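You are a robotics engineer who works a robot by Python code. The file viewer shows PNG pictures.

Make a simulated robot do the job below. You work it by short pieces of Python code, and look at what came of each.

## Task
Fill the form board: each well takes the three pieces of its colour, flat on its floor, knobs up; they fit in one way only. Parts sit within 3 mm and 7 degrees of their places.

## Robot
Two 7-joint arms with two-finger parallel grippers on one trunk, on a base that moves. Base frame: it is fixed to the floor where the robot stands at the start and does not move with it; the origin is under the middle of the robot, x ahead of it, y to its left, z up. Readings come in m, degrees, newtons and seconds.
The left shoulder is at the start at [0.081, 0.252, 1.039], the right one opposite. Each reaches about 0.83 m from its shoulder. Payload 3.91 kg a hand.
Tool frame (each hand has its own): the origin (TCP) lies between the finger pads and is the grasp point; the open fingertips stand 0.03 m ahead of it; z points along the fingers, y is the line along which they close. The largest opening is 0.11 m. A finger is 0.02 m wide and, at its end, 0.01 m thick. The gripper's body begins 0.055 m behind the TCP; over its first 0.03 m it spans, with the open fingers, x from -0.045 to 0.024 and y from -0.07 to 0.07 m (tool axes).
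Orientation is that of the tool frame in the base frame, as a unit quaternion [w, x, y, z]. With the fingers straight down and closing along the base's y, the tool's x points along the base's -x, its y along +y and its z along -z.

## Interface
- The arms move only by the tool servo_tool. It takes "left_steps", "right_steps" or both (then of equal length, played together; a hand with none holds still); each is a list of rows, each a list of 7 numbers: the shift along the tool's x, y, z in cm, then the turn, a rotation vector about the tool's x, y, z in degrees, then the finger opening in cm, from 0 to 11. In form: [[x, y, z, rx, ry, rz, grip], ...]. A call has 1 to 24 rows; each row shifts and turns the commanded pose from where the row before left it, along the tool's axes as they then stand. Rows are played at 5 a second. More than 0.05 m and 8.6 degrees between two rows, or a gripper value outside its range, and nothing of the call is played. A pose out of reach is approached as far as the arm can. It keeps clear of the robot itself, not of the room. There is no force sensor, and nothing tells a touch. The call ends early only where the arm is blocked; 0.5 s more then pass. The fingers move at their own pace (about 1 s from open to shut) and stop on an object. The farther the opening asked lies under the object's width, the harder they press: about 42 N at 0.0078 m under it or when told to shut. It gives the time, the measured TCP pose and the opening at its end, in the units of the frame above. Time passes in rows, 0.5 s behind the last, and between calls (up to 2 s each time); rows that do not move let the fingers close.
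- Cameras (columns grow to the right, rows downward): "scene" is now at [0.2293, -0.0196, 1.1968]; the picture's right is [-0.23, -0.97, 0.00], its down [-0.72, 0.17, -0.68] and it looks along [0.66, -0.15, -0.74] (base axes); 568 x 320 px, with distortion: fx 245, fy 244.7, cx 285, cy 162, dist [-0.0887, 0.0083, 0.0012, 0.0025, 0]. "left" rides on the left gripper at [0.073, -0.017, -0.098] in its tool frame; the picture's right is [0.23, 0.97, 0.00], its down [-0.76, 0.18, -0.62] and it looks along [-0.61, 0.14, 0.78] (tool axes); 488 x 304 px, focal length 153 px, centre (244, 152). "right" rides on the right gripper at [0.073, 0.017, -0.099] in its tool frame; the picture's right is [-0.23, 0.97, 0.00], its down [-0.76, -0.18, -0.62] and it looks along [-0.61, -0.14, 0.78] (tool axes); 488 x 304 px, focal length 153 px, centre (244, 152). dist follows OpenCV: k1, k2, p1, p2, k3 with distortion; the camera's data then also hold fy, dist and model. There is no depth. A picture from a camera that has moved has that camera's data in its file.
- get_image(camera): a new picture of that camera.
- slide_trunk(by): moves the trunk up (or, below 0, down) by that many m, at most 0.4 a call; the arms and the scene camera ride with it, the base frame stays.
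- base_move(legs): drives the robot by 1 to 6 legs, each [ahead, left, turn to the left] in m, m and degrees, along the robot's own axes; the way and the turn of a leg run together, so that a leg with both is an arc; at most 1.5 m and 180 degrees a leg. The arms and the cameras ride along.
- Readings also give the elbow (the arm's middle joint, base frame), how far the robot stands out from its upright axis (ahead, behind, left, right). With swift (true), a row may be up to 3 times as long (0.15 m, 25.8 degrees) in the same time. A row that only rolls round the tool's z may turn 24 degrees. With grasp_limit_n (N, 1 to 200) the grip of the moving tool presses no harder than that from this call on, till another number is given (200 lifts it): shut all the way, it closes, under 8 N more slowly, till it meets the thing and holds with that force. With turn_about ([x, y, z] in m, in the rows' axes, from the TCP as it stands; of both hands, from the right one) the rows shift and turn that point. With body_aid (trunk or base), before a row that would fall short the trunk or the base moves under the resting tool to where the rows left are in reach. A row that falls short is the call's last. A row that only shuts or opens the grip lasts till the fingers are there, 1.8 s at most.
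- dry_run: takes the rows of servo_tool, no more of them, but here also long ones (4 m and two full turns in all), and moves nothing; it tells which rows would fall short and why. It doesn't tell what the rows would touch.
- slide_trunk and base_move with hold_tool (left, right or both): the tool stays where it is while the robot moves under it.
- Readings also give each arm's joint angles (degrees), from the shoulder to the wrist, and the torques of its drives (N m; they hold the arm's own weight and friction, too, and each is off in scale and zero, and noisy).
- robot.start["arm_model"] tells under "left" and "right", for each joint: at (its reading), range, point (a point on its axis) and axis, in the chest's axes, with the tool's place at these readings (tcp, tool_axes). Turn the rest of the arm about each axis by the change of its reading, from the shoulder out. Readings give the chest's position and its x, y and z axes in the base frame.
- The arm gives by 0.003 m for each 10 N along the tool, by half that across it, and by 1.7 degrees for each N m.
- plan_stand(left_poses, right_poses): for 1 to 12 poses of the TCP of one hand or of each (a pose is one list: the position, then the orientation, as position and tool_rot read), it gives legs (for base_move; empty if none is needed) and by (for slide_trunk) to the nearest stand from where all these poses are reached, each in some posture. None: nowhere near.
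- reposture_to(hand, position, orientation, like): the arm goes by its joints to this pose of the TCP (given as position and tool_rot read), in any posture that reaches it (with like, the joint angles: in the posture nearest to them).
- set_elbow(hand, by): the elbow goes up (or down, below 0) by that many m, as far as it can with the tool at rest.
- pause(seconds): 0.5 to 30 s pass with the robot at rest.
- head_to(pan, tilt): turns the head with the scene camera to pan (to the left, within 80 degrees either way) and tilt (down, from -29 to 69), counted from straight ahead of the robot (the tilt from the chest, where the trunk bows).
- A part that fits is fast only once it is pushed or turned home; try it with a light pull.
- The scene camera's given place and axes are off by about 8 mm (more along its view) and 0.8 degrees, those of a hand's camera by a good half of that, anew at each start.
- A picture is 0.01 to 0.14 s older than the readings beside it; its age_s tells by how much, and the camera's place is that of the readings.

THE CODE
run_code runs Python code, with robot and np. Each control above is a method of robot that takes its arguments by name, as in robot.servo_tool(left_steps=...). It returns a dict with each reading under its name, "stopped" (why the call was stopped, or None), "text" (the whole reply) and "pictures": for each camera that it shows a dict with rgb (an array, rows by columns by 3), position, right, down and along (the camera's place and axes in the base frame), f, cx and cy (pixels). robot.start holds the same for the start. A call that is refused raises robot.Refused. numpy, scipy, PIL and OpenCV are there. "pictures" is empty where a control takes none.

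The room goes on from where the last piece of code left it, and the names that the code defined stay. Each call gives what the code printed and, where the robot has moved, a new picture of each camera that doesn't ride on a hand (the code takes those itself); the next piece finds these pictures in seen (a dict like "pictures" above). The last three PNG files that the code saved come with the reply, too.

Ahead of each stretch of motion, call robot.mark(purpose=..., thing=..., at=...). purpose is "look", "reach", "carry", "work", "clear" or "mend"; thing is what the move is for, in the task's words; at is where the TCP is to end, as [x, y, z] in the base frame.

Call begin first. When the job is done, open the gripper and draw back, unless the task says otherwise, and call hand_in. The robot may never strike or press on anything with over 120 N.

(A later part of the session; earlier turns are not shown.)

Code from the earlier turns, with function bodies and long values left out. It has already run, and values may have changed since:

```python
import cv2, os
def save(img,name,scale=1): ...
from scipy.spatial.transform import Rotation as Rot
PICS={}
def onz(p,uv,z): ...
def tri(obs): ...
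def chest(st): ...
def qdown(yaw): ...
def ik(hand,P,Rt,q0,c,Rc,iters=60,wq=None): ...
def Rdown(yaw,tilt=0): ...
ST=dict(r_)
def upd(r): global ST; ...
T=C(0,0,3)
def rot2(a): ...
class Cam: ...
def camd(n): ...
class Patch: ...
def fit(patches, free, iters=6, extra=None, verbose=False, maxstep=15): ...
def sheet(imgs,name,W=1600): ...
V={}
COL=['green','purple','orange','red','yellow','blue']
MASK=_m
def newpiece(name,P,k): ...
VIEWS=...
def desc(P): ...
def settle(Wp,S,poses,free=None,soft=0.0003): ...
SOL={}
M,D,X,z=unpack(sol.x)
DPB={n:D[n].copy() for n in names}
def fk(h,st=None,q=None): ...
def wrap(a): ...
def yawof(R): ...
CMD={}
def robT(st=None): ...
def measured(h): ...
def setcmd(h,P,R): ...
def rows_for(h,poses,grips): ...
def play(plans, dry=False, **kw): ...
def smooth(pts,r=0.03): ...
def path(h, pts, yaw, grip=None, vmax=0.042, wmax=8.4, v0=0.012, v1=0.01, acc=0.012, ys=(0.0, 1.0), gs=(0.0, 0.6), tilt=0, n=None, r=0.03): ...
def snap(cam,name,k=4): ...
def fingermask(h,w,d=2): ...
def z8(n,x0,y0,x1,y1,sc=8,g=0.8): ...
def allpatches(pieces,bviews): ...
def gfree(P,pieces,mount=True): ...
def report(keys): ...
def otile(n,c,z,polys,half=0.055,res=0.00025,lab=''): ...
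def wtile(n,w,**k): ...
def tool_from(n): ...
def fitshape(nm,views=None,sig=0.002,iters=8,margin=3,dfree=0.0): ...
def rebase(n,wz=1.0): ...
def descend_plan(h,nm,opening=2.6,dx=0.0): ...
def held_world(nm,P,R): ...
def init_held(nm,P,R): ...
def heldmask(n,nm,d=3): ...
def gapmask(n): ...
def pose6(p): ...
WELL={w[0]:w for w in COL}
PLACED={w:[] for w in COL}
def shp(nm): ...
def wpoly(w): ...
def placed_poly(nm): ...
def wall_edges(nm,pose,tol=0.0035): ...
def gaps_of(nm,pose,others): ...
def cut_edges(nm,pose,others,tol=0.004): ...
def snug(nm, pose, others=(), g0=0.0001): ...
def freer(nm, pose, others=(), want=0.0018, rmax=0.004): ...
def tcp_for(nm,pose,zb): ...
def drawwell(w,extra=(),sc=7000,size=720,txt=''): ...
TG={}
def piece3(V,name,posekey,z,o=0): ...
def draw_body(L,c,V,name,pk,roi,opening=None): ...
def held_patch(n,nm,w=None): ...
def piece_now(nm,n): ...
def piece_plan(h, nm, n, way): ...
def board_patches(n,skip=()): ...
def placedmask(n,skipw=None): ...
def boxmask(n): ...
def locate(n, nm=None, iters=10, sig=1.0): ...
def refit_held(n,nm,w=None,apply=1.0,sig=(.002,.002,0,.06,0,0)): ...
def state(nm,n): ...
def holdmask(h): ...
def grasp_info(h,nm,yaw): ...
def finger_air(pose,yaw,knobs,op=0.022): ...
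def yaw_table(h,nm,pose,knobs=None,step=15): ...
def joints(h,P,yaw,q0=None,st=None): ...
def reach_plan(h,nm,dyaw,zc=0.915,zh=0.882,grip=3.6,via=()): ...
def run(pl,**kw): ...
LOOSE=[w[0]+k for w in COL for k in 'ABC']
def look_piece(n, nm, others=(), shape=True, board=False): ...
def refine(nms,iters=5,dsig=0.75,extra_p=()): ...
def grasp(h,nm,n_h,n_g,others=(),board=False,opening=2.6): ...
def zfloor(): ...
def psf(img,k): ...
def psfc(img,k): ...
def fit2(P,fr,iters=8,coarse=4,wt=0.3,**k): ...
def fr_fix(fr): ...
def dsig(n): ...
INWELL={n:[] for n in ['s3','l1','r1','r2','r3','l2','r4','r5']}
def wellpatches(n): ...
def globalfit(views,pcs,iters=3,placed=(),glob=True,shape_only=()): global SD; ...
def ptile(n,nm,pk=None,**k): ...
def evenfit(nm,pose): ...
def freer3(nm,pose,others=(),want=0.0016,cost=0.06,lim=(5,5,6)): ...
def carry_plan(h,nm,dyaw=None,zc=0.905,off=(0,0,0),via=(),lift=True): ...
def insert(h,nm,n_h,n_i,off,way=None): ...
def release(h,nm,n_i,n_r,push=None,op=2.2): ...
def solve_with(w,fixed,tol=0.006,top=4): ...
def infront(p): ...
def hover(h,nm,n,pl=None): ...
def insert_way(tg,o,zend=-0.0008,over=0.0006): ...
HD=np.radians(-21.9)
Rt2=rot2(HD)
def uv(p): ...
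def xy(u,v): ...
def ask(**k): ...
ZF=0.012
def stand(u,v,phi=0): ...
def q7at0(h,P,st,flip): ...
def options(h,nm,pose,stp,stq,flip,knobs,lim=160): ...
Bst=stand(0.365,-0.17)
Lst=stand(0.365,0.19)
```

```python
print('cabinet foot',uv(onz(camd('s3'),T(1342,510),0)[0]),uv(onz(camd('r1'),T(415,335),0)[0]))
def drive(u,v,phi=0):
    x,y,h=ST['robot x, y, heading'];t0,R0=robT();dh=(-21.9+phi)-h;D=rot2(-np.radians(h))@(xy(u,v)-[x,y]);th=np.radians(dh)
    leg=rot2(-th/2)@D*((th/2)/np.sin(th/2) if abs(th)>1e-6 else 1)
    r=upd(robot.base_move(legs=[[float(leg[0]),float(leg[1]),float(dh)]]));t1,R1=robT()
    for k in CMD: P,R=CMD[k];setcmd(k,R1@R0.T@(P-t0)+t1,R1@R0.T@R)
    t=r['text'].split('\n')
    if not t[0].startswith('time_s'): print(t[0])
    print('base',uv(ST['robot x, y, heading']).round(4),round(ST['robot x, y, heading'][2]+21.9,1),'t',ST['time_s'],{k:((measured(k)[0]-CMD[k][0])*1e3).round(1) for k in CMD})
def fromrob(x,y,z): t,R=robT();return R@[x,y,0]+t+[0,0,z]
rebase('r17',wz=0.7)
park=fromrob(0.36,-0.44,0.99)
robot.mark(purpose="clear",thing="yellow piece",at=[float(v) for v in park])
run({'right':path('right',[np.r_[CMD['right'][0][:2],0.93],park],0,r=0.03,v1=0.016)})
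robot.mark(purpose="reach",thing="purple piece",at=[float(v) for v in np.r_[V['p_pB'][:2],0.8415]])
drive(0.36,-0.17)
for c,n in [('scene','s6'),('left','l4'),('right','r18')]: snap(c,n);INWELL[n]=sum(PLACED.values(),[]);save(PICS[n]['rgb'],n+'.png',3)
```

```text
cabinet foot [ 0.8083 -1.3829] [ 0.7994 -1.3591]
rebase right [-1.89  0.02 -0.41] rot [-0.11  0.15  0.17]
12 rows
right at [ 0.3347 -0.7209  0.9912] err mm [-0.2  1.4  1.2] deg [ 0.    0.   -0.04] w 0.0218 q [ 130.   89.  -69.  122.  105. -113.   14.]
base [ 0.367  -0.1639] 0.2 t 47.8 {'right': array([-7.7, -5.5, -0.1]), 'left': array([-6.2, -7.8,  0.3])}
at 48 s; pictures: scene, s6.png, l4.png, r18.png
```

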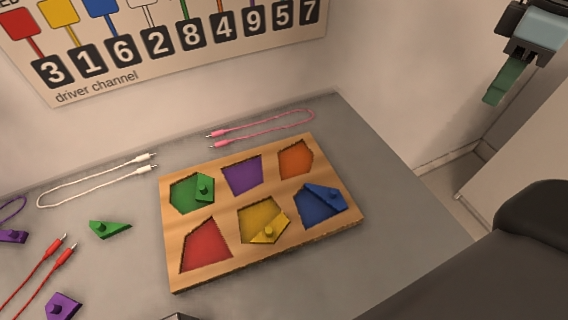

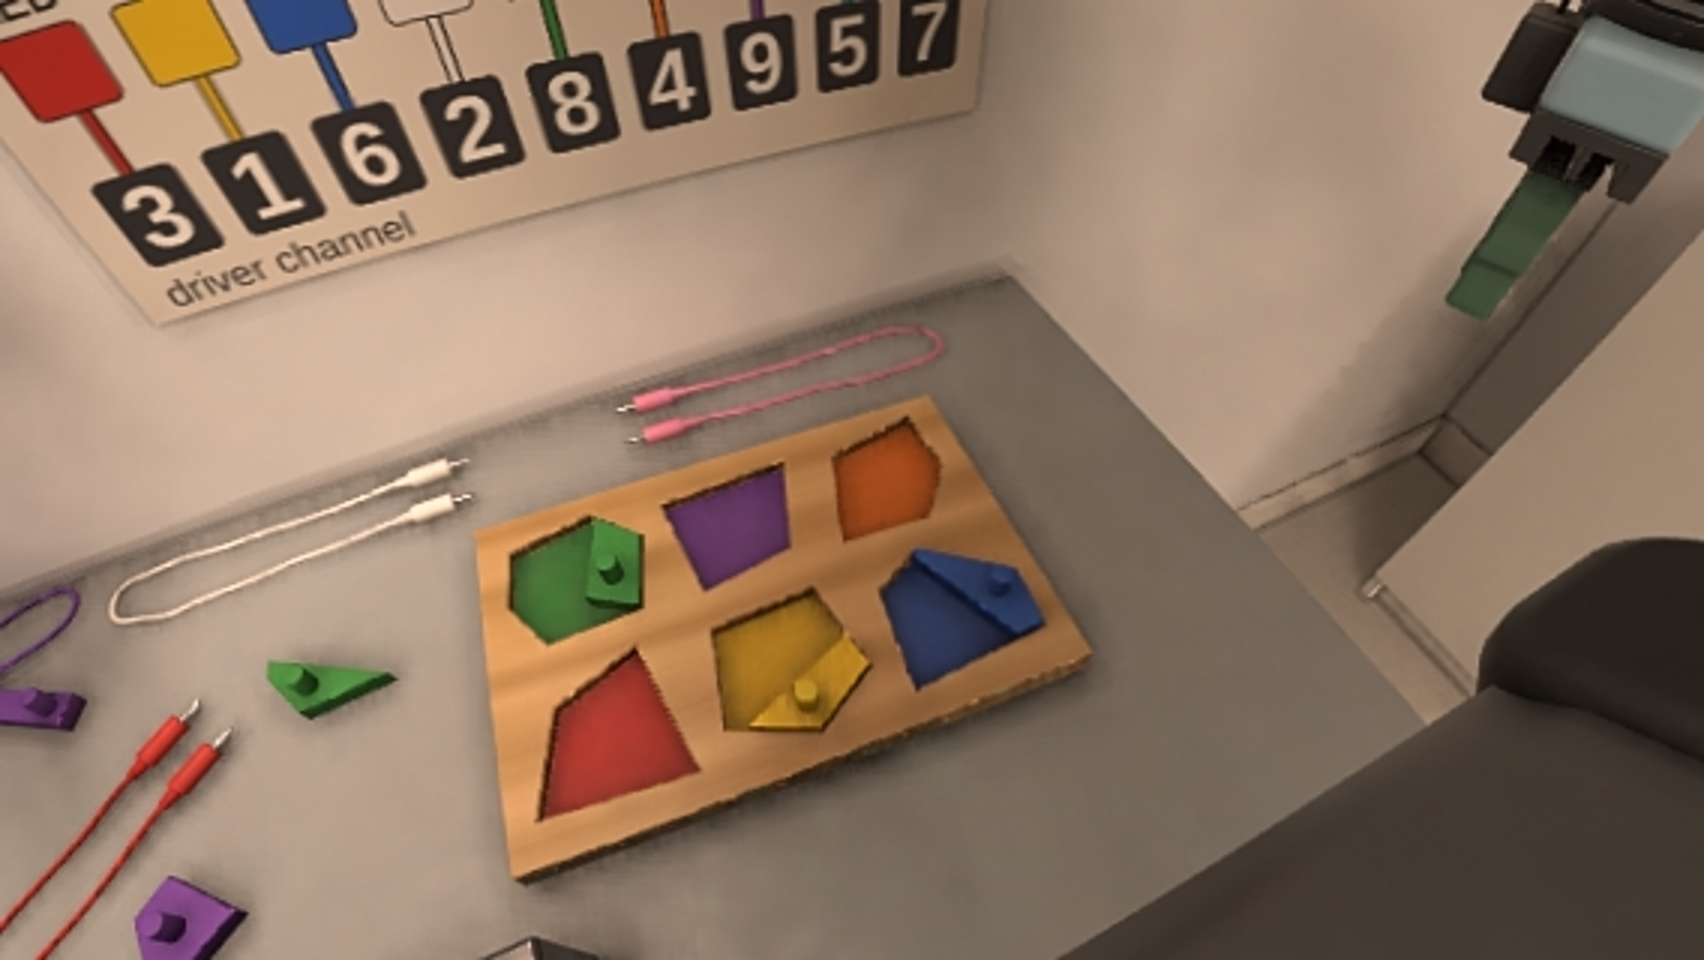

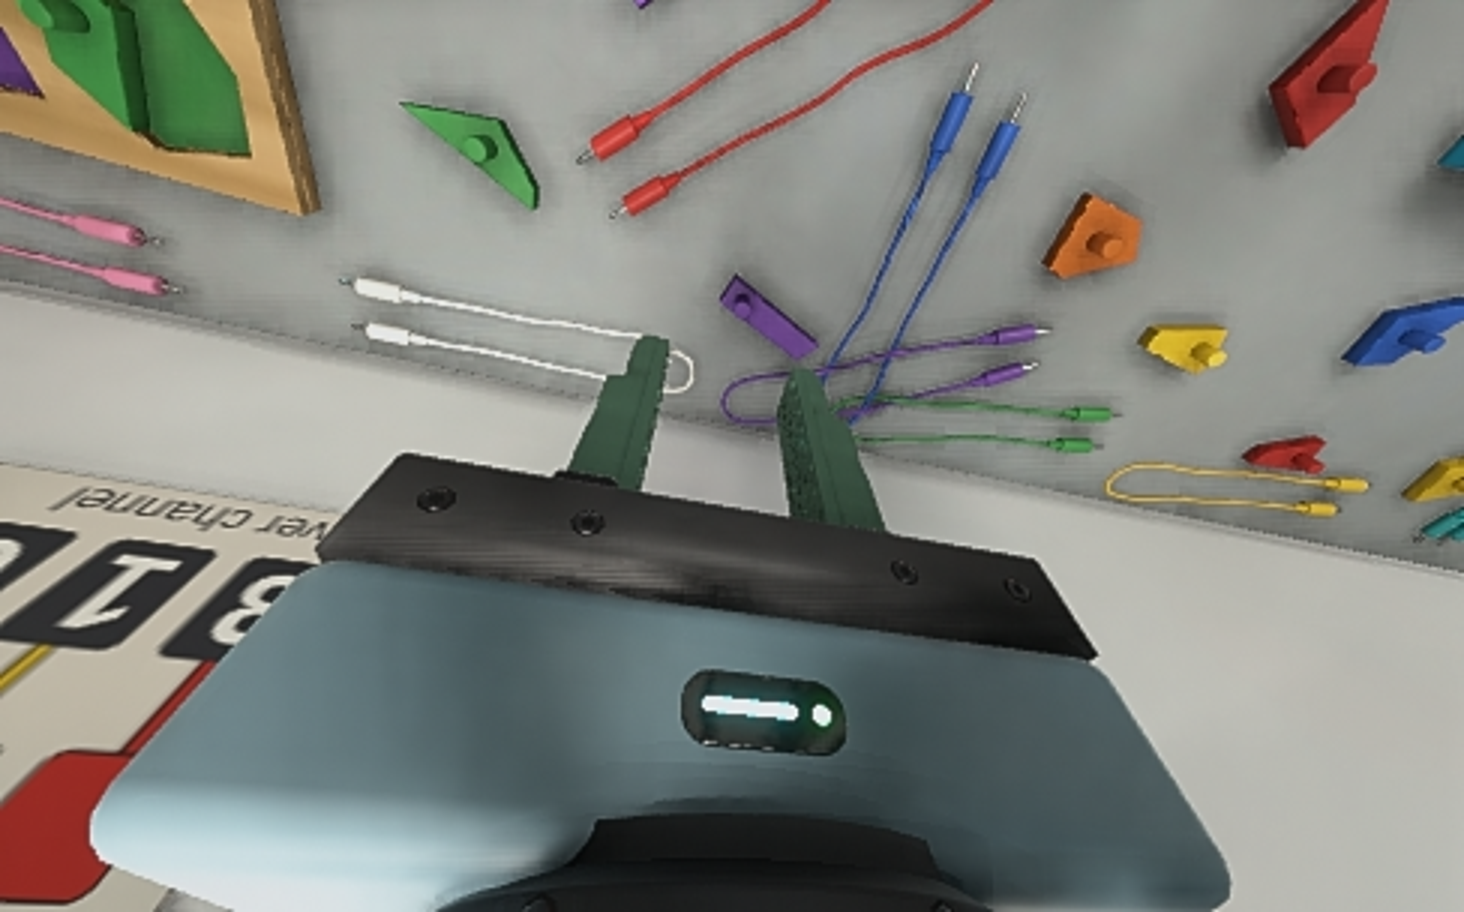

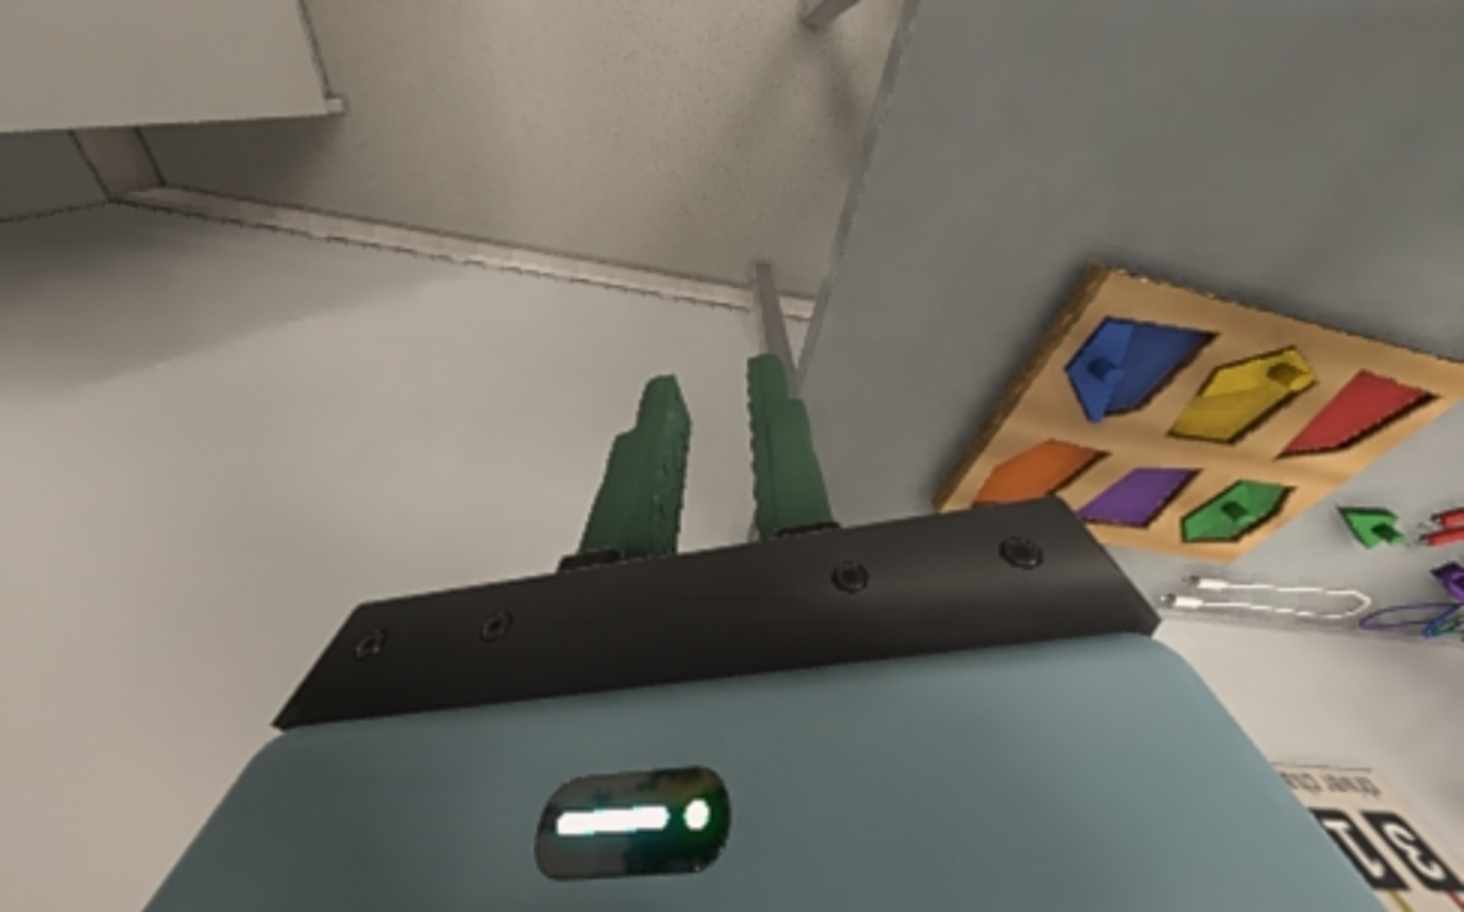

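```python
def drive(u,v,phi=0):
    x,y,h=ST['robot x, y, heading'];t0,R0=robT();dh=(-21.9+phi)-h
    if abs(dh)<1.0: dh=0.0
    D=rot2(-np.radians(h))@(xy(u,v)-[x,y]);th=np.radians(dh)
    leg=rot2(-th/2)@D*((th/2)/np.sin(th/2) if abs(th)>1e-6 else 1)
    r=upd(robot.base_move(legs=[[float(leg[0]),float(leg[1]),float(dh)]]));t1,R1=robT()
    for k in CMD:
        P,R=CMD[k];Pm,Rm=measured(k);R=R1@R0.T@R;R=Rot.from_euler('z',0.6*wrap(yawof(Rm)-yawof(R)),degrees=True).as_matrix()@R
        setcmd(k,np.r_[Pm[:2],P[2]],R)
    t=r['text'].split('\n')
    if not t[0].startswith('time_s'): print(t[0])
    print('base',uv(ST['robot x, y, heading']).round(4),round(ST['robot x, y, heading'][2]+21.9,1),'t',ST['time_s'])
for k in CMD: CMD[k][0][:2]=measured(k)[0][:2]
MASK['s6']=boxmask('s6')
for n,others in [('s6',['gB','pA']),('l4',['gB','oA','rA']),('r18',['gB'])]:
    P=[p for p in wellpatches(n)+[Patch(n,'piece',items=[(o,'p_'+o)]) for o in others] if infront(p)]
    fit2(P,{'d_'+n:(DPB[n],dsig(n)*1.5)},coarse=6);print(n,pose6(V['d_'+n]-DPB[n]),[round(float(p.rms),1) for p in P if p.ok])
    for o in others: VIEWS[o].append(n)
q=camd('l4');newpiece('pB',onz(q,[T(735,277),T(818,345),T(798,360),T(721,297)],0.809)[:,:2],V['p_pB'][:2]);VIEWS['pB']=['s3','l4','l2','s6']
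fitshape('pB',['l4']);out=fitshape('pB');print(desc(V['s_pB']))
q=camd('l4');print('yB',desc(V['s_yB']))
sheet([p.view(5) for p in out if p.ok]+[ptile('l4',o,res=0.00025,half=0.045) for o in ['pB','yB','oA','rC','bB']],'v.png')
```

```text
s6 [-0.41  0.51 -0.32  0.05  0.08 -0.06] [7.0, 4.2, 4.5, 5.9, 5.5, 3.6, 4.6, 4.5, 3.7]
l4 [-0.72 -0.57 -1.67  0.07  0.03  0.08] [5.3, 6.0, 6.2, 4.6, 5.4, 4.7]
r18 [-1.7   2.76 -2.68  0.07 -0.07  0.  ] [6.0, 4.1, 2.7, 4.5, 4.5, 3.7, 5.1, 4.6]
<94> 71.7 <105> 18.1 <76> 77.8 <85> 19.2  A=1370
yB <98> 49.4 <100> 14.1 <103> 61.7 <60> 37.9  A=1352
at 48 s; pictures: v.png
```

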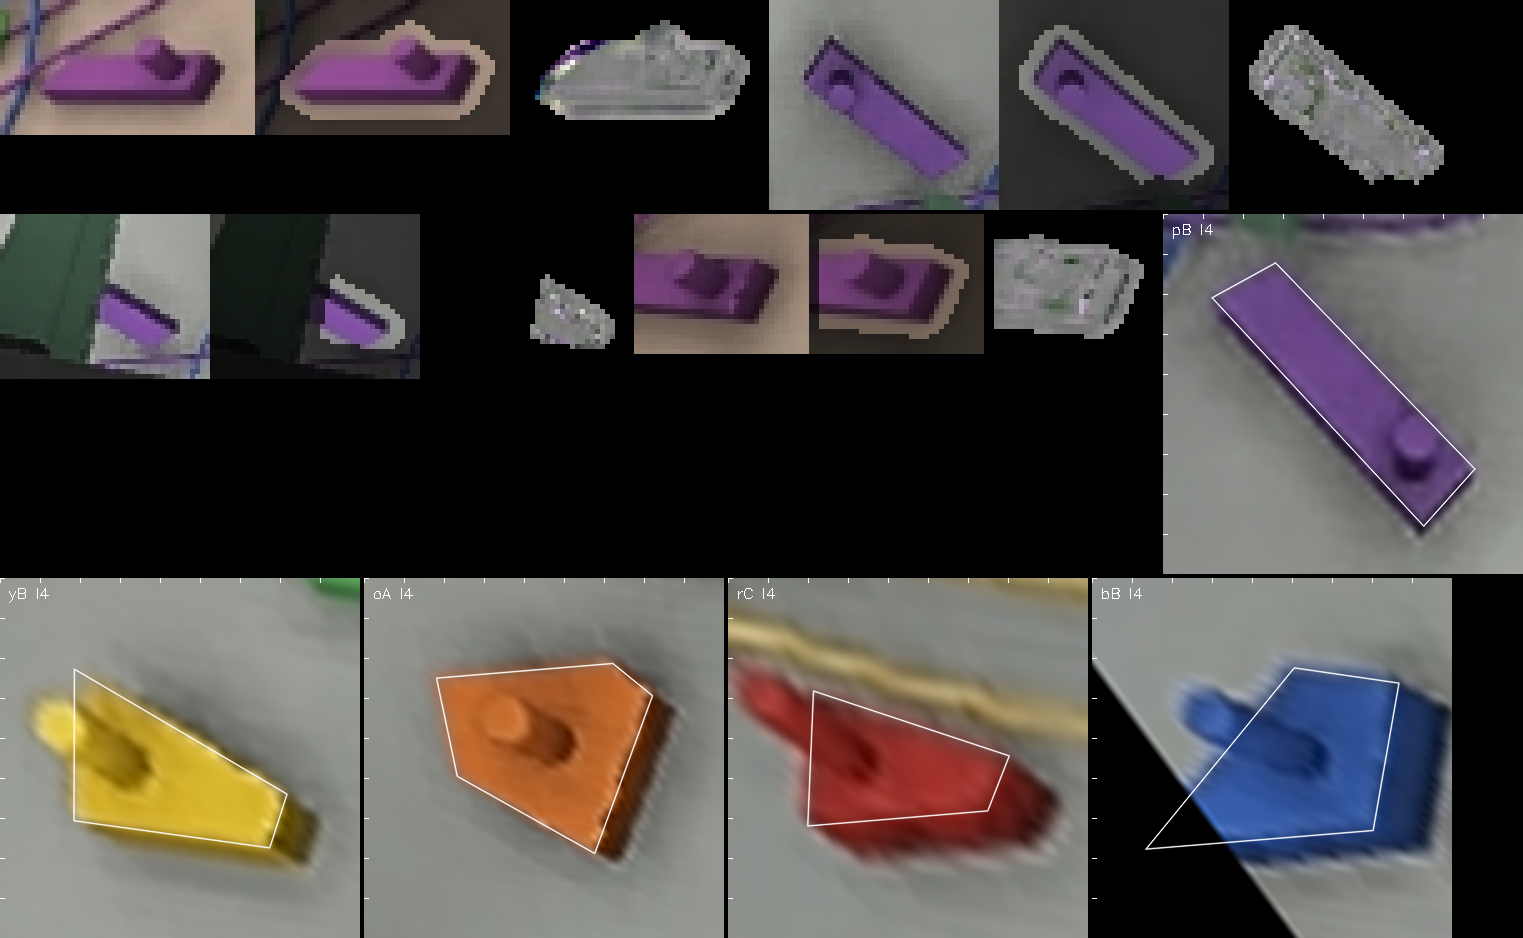

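```python
def cutcorner(nm,i,a,b):
    S=shp(nm);p,q,r=S[i-1],S[i],S[(i+1)%len(S)];U=lambda v:v/np.linalg.norm(v)
    V['s_'+nm]=np.r_[S[:i],[q+U(p-q)*a,q+U(r-q)*b],S[i+1:]].ravel()
cutcorner('yB',3,0.007,0.009);VIEWS['yB']=['l1','l2','l4'];fitshape('yB');print('yB',desc(V['s_yB']))
for o in ['rC','bB']: VIEWS[o]=['l1','l2','l4','s1'];fitshape(o);print(o,desc(V['s_'+o]))
rebase('l4',wz=0.6)
robot.mark(purpose="reach",thing="purple piece",at=[float(v) for v in np.r_[V['p_pB'][:2],0.8415]])
run({'left':reach_plan('left','pB',-30-yawof(CMD['left'][1]),zc=0.92)})
def arrive(h,n,nm,others=(),board=False):
    snap(h,n);INWELL[n]=sum(PLACED.values(),[]);d=CMD[h][0]-tool_from(n)[0];V['d_'+n][:3]+=0.6*d;DPB[n][:3]=V['d_'+n][:3]
    P=look_piece(n,nm,others,board);save(PICS[n]['rgb'],'b.png',3);return P
P=arrive('left','l5','pB',['gB','oA','yB'],board=True)
P=refine(['pB','gB','oA','yB']);sheet([p.view(4) for p in P if p.ok and p.n=='l5'],'v.png')
```

```text
yB <101> 49.2 <101> 14.0 <103> 54.4 <108> 10.6 <128> 27.7  A=1352
rC <82> 45.1 <118> 14.6 <84> 51.6 <75> 32.8  A=1109
bB <104> 37.3 <89> 26.0 <121> 58.8 <46> 57.7  A=1698
rebase left [-1.79 -0.29 -1.7 ] rot [ 0.33  0.16 -0.18]
5 rows
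left at [ 0.8952 -0.1811  0.8839] err mm [-1.6  4.2  1.9] deg [ 0.    0.   -0.13] w 0.0364 q [ 128.   57.  -90.   98.  -87.   93. -147.]
l5 d [-1.52  0.31  1.29  0.12  0.06 -0.  ] rms [4.0, 4.4, 4.8, 6.5]
pB <94> 71.5 <106> 18.0 <76> 77.6 <85> 19.1  A=1361 [ 0.8966 -0.1853]
gB <66> 11.8 <143> 34.3 <118> 50.1 <33> 76.8  A=1175 [ 0.7896 -0.3139]
oA <131> 39.8 <80> 42.0 <109> 13.8 <136> 43.4 <84> 24.8  A=1677 [0.8921 0.0396]
yB <102> 49.1 <102> 13.7 <102> 54.6 <107> 11.4 <128> 27.2  A=1357 [0.9815 0.1395]
at 49 s; pictures: scene, b.png, v.png
```

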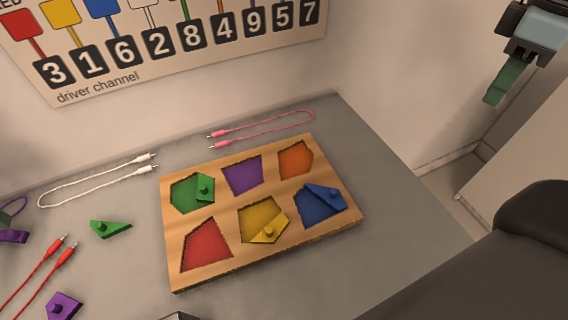

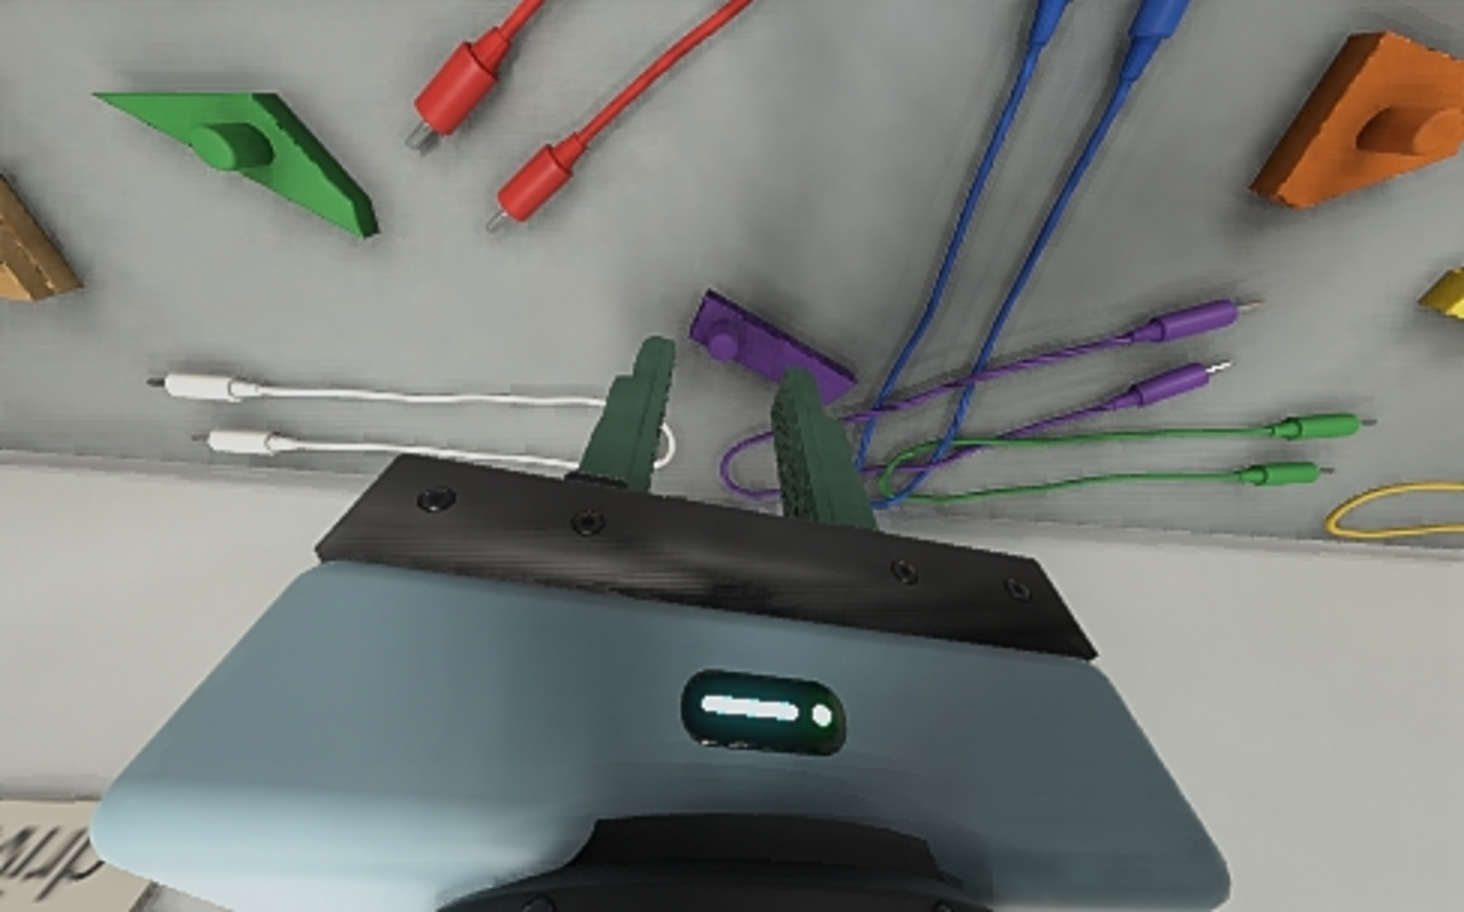

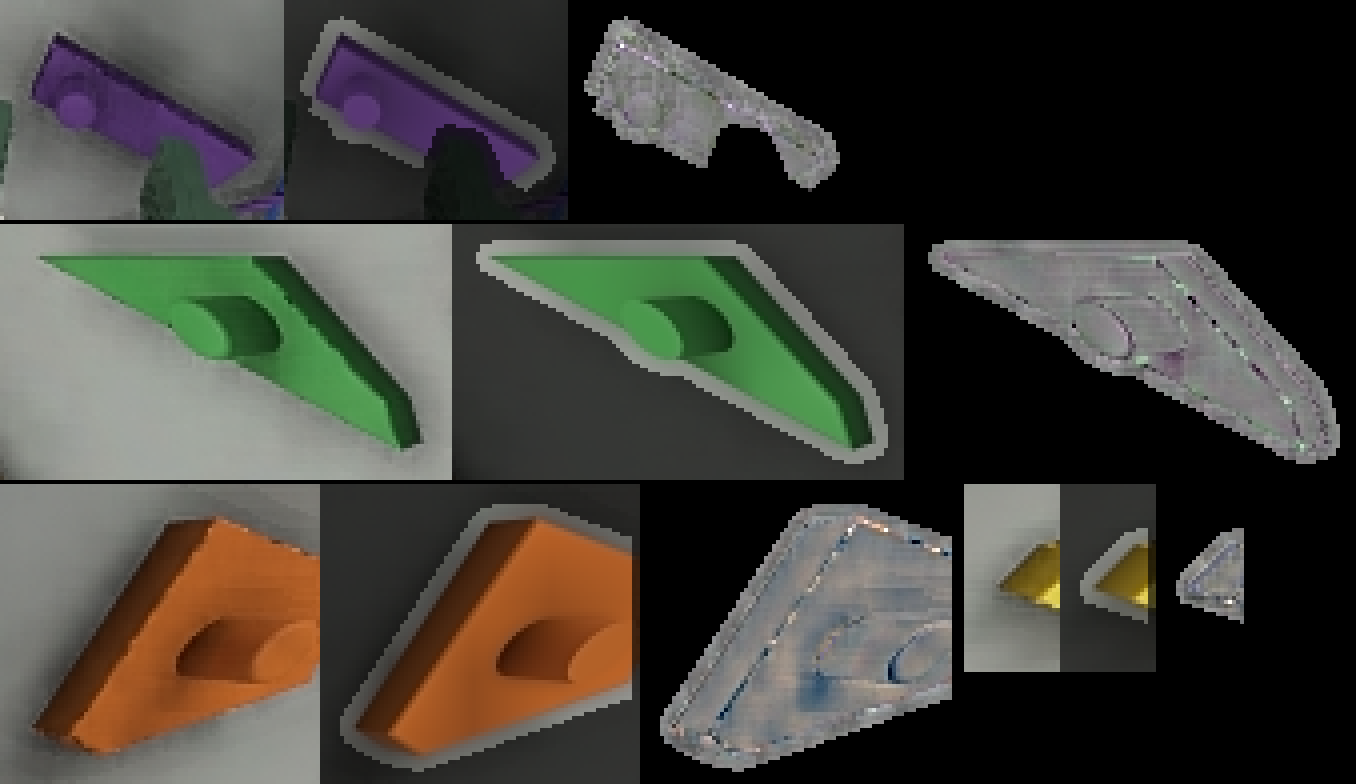

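```python
im=grasp('left','pB','l5','l6',['gB','oA'],board=True)
sheet([im,z8('l6',190,60,340,170,7)],'v.png');save(PICS['l6']['rgb'],'b.png',3)
```

```text
rebase left [-2.15  1.85  1.85] rot [ 0.06  0.06 -0.19]
left at [ 0.8983 -0.1835  0.8436] err mm [1.7 1.8 2.3] deg [-0.03 -0.11  0.06] w 0.0108 q [ 126.   56.  -93.   98.  -89.   88. -147.]
at grip: tcp-cmd [0.01 0.32 1.25] seen [('piece', 4.3), ('piece', 4.2)]
held [ 0.    0.   -1.25 30.23  0.    0.  ] -> [ 0.26  0.18 -1.25 30.22  0.    0.  ] sd [0.06 0.07 0.   0.09 0.   0.  ] rms 4.3
held [ 0.26  0.18 -1.25 30.22  0.    0.  ] -> [ 0.26  0.18 -1.25 30.21  0.    0.  ] sd [0.06 0.07 0.   0.09 0.   0.  ] rms 4.3
at 51 s; pictures: scene, v.png, b.png
```

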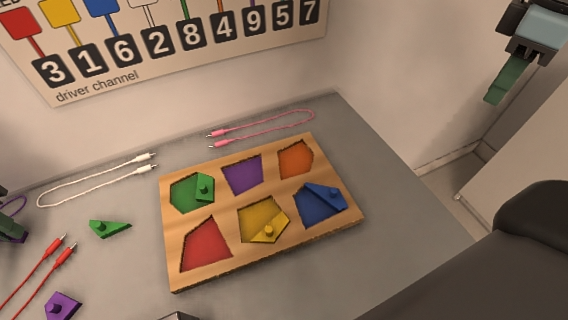

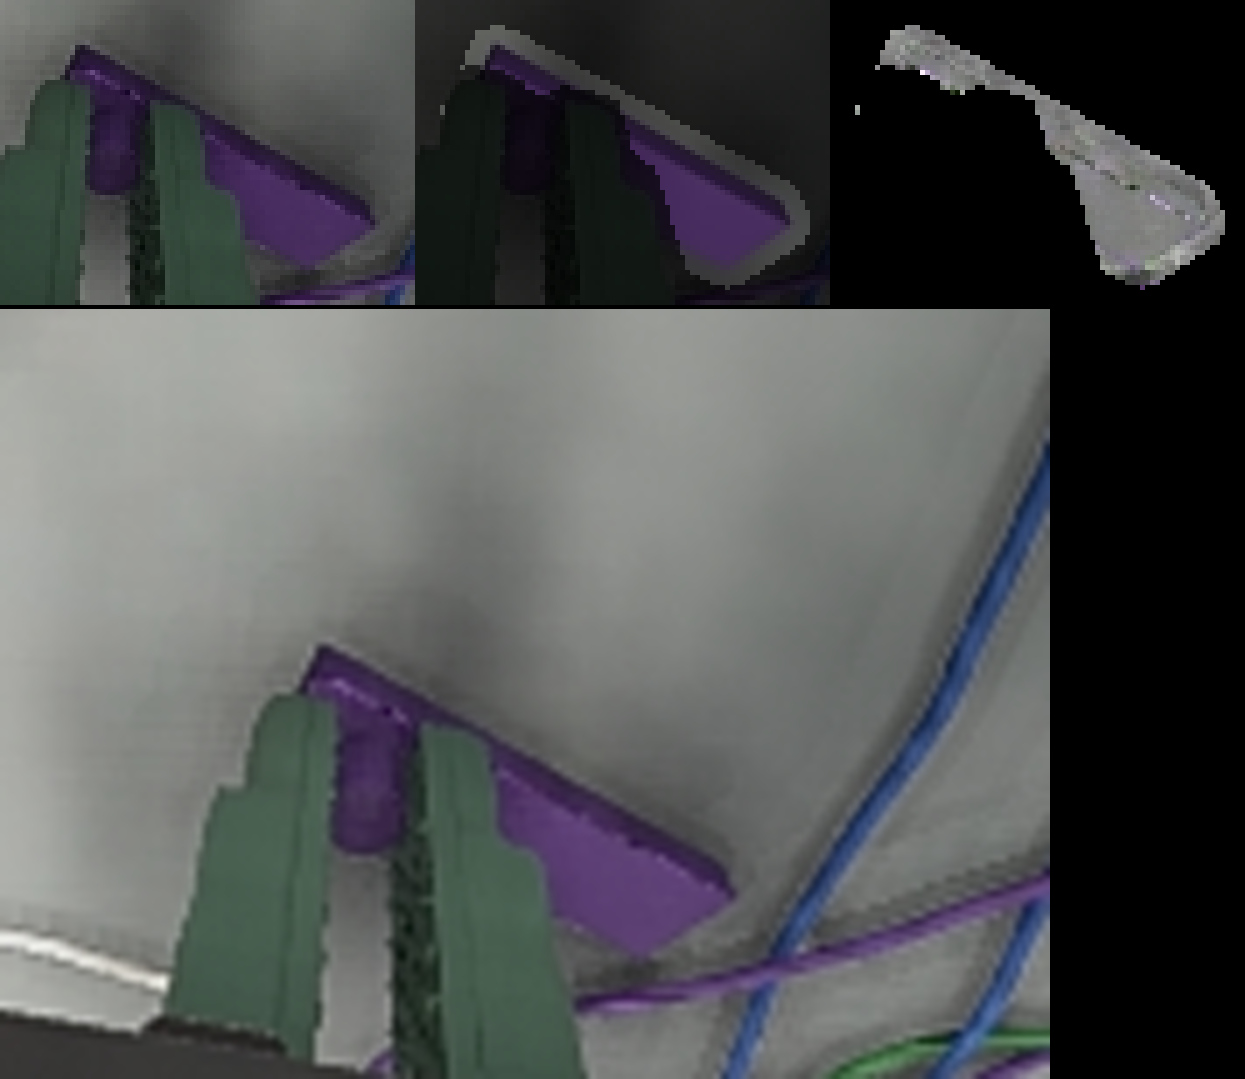

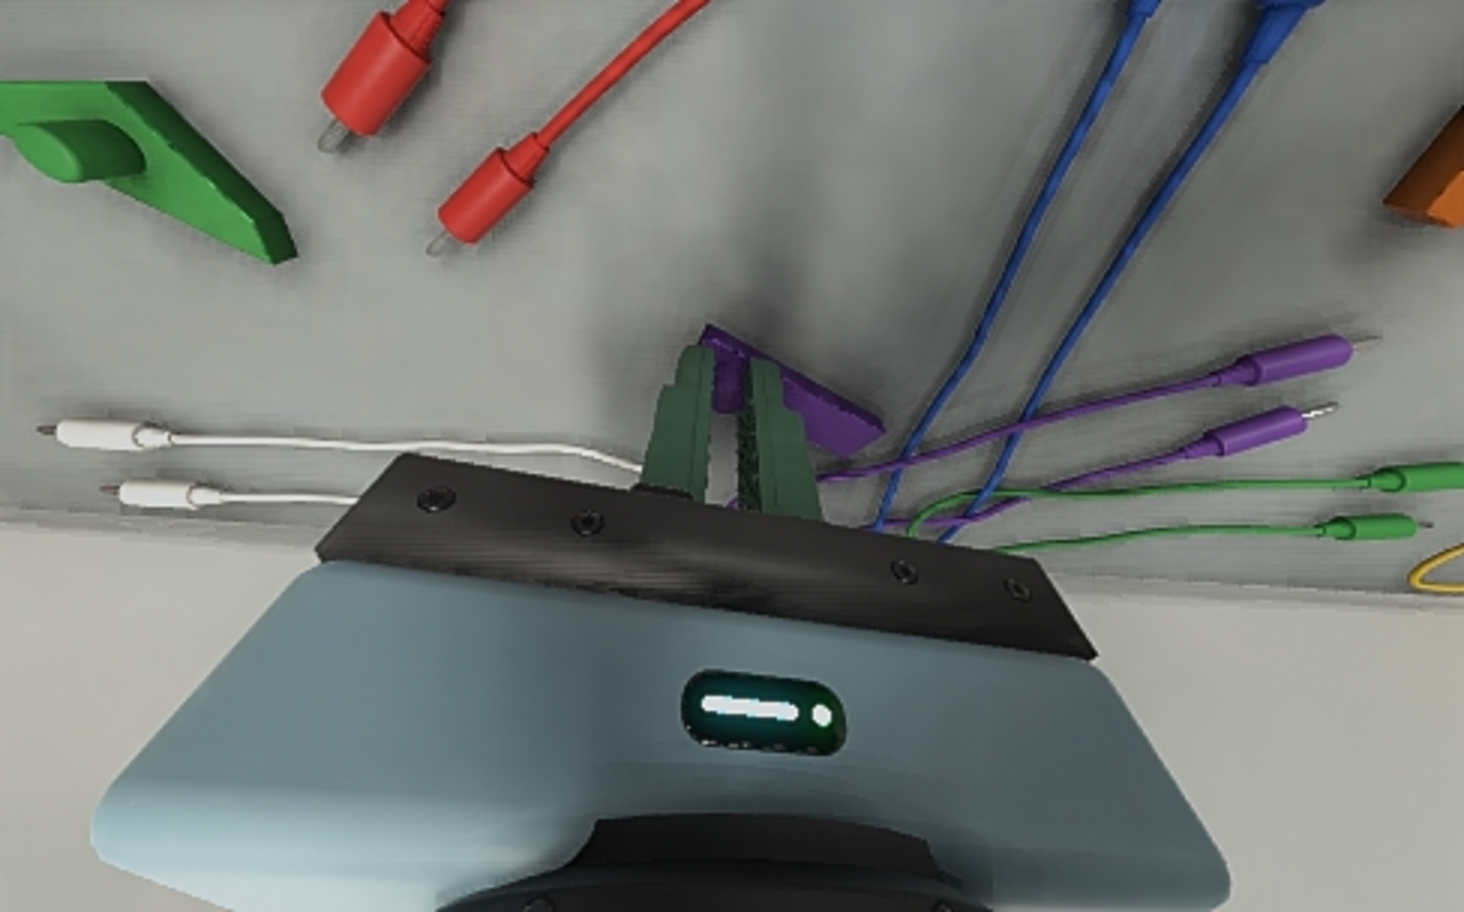

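```python
def refine_held(nm,n,iters=4):
    P=[Patch(v,'piece',items=[(nm,'p_'+nm)]) for v in VIEWS[nm]]+[held_patch(n,nm)]
    fit(P,{'s_'+nm:(None,0.002),'p_'+nm:(None,[.001,.001,0,0,0,0]),'p_h'+nm:(None,[.002,.002,0,.05,0,0])},iters=iters,maxstep=10);print(nm,desc(V['s_'+nm]),pose6(V['p_h'+nm]))
BODYPTS=np.array([[0.11,0.04],[0.11,-0.04],[-0.05,0.078],[-0.05,-0.078],[0.03,0.078],[0.03,-0.078]])
def wall_air(poses):
    U=np.array([uv(P+R@np.r_[b,-0.09]) for P,R in poses for b in BODYPTS]);return round(1.005-U[:,0].max(),3),round(1.06-U[:,1].max(),3)
refine_held('pB','l6')
pe=evenfit('pB',SOL['purple'][1]);TG['pB']=snug('pB',pe);print(TG['pB'],uv(TG['pB']),np.sort(gaps_of('pB',TG['pB'],[]))[:6]*1e3);off=freer3('pB',TG['pB'],cost=0.04,lim=(6,6,6))
rebase('l6',wz=0.7)
pl={'left':carry_plan('left','pB',dyaw=205,off=off,via=[np.r_[xy(0.84,-0.06),0.915]])};print(len(pl['left'][0]),wall_air(pl['left'][0]))
save(drawwell('purple',[('pB',TG['pB'],(255,0,0)),('pB',TG['pB']+off,(0,160,0)),('pA',SOL['purple'][0],(150,150,150))]),'v.png')
```

```text
pB <94> 71.2 <107> 18.3 <75> 77.6 <85> 19.1  A=1363 [ 0.26  0.19 -1.25 30.22  0.    0.  ]
pB g=0.39 [(18, -0.02, 0.8), (78, 0.42, 0.37), (19, 0.33, 0.46)]
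[ 0.7232 -0.5326  3.5956] [ 0.8696 -0.2244] [0.1    0.1    0.1    0.2398 0.3084 1.1391]
pB entry offset [-0.18 -0.02] -0.1 air along the way [0.17, 0.15, 0.12, 0.1]
rebase left [0.01 0.32 1.25] rot [ 0.05 -0.17 -0.03]
28 (0.018, 0.816)
at 51 s; pictures: v.png
```

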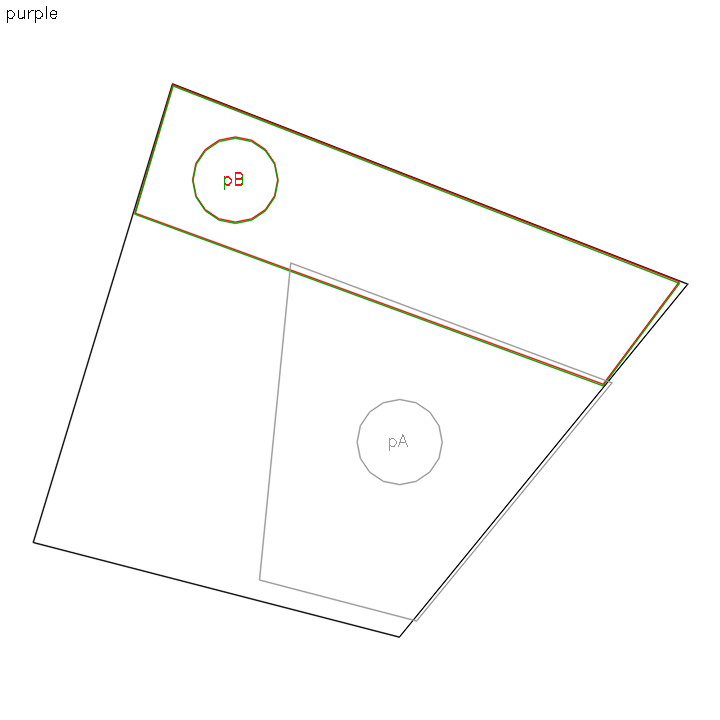

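```python
ims=[]
for n,rn,box in [('s4','r8',(370,0,568,200)),('s5','r10',(270,0,420,150))]:
    P_,R_=tool_from(rn);x0,y0,x1,y1=box;sc=5;im=z8(n,*box,sc,0.6);c=Cam(n,V)
    for xx,col in [(0.073,(255,0,0)),(0.11,(0,255,0))]:
        Q=np.array([[xx,0.0,-0.085],[xx,0.04,-0.085],[xx,0.04,-0.125],[xx,0.0,-0.125]])@R_.T+P_
        cv2.polylines(im,[np.round((c(Q)-[x0,y0]+0.5)*sc).astype(np.int32)],True,col,1)
    ims.append(im)
sheet(ims,'v.png',W=1800)
for lab,ob in [('poster L',[('s0',(1038,70)),('s3',(298,173)),('s6',(160,324)),('l0',(232,634))]),('poster R',[('s0',(1565,122)),('s3',(953,29)),('s6',(975,108))]),('poster L2',[('s6',(160,324)),('l5',(178,803))])]:
    Xp,e=tri([(camd(n),T(*a)) for n,a in ob]);print(lab,Xp,uv(Xp),e)
```

```text
poster L [ 0.9446 -0.3675  0.945 ] [1.0135 0.0113] [array([ 0.5, -0.7]), array([-0. ,  0.5]), array([0.2, 0.1]), array([ 0.7, -0.2])]
poster R [ 0.7443 -0.8184  0.9507] [ 0.9958 -0.4817] [array([-0.6, -0.1]), array([ 0.2, -0.4]), array([0.5, 0.5])]
poster L2 [ 0.9346 -0.3684  0.9489] [1.0046 0.0068] [array([0.5, 0.5]), array([-0.4,  1.4])]
at 51 s; pictures: v.png
```

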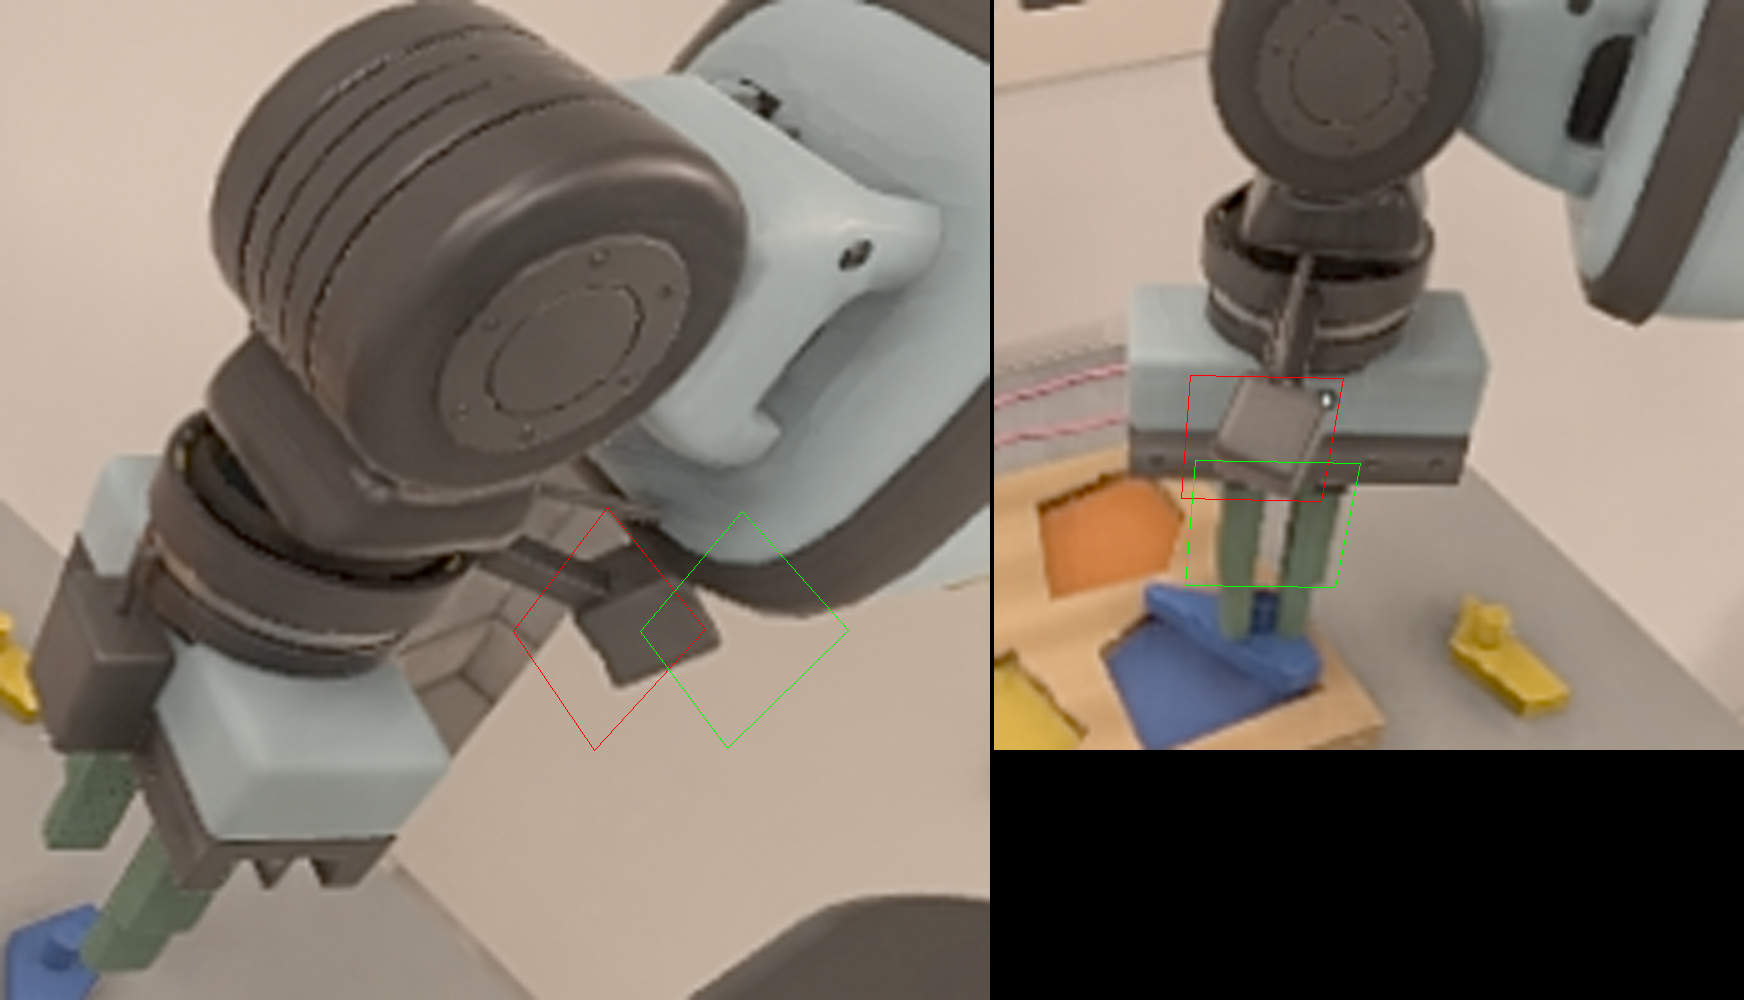

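```python
BODYPTS=np.array([[0.10,0.035],[0.10,-0.035],[-0.05,0.03],[-0.05,-0.03],[-0.026,0.075],[-0.026,-0.075],[0.026,0.075],[0.026,-0.075]])
robot.mark(purpose="carry",thing="purple piece",at=[float(v) for v in tcp_for('pB',TG['pB'],zfloor())[0]])
P=hover('left','pB','l7',pl)
```

```text
24 rows
left at [ 0.7342 -0.4884  0.9122] err mm [ 1.8 -0.3 -2.8] deg [ 0.45 -0.1   0.12] w 0.0108 q [137.  10. -96.  88. -77.  87.  75.]
4 rows
left at [ 0.726  -0.5323  0.8666] err mm [ 2.7  0.1 -1.9] deg [ 0.34 -0.24  0.14] w 0.0108 q [ 133.    2. -100.   80.  -79.   83.   95.]
l7 d [ 2.29 -0.13 -0.81 -0.06 -0.15  0.  ] sd [0.1  0.13 0.09 0.03 0.04 0.02] rms ['g8.0', 'p5.1', 'o4.0', 'r4.5', 'b5.6']
held [ 0.26  0.19 -1.25 30.22  0.    0.  ] -> [ 0.38  0.1  -1.25 30.05  0.    0.  ] sd [0.23 0.14 0.   0.24 0.   0.  ] rms 4.4
pB from target mm [ 3.52 -0.01] deg 0.12 above floor 12.46 tilt [-0.35 -0.28] gaps [-3.32 -3.15 -0.94 -0.76  2.55] tcp-cmd [ 3.43 -0.2  -1.54]
at 58 s; pictures: scene, v.png, b.png
```

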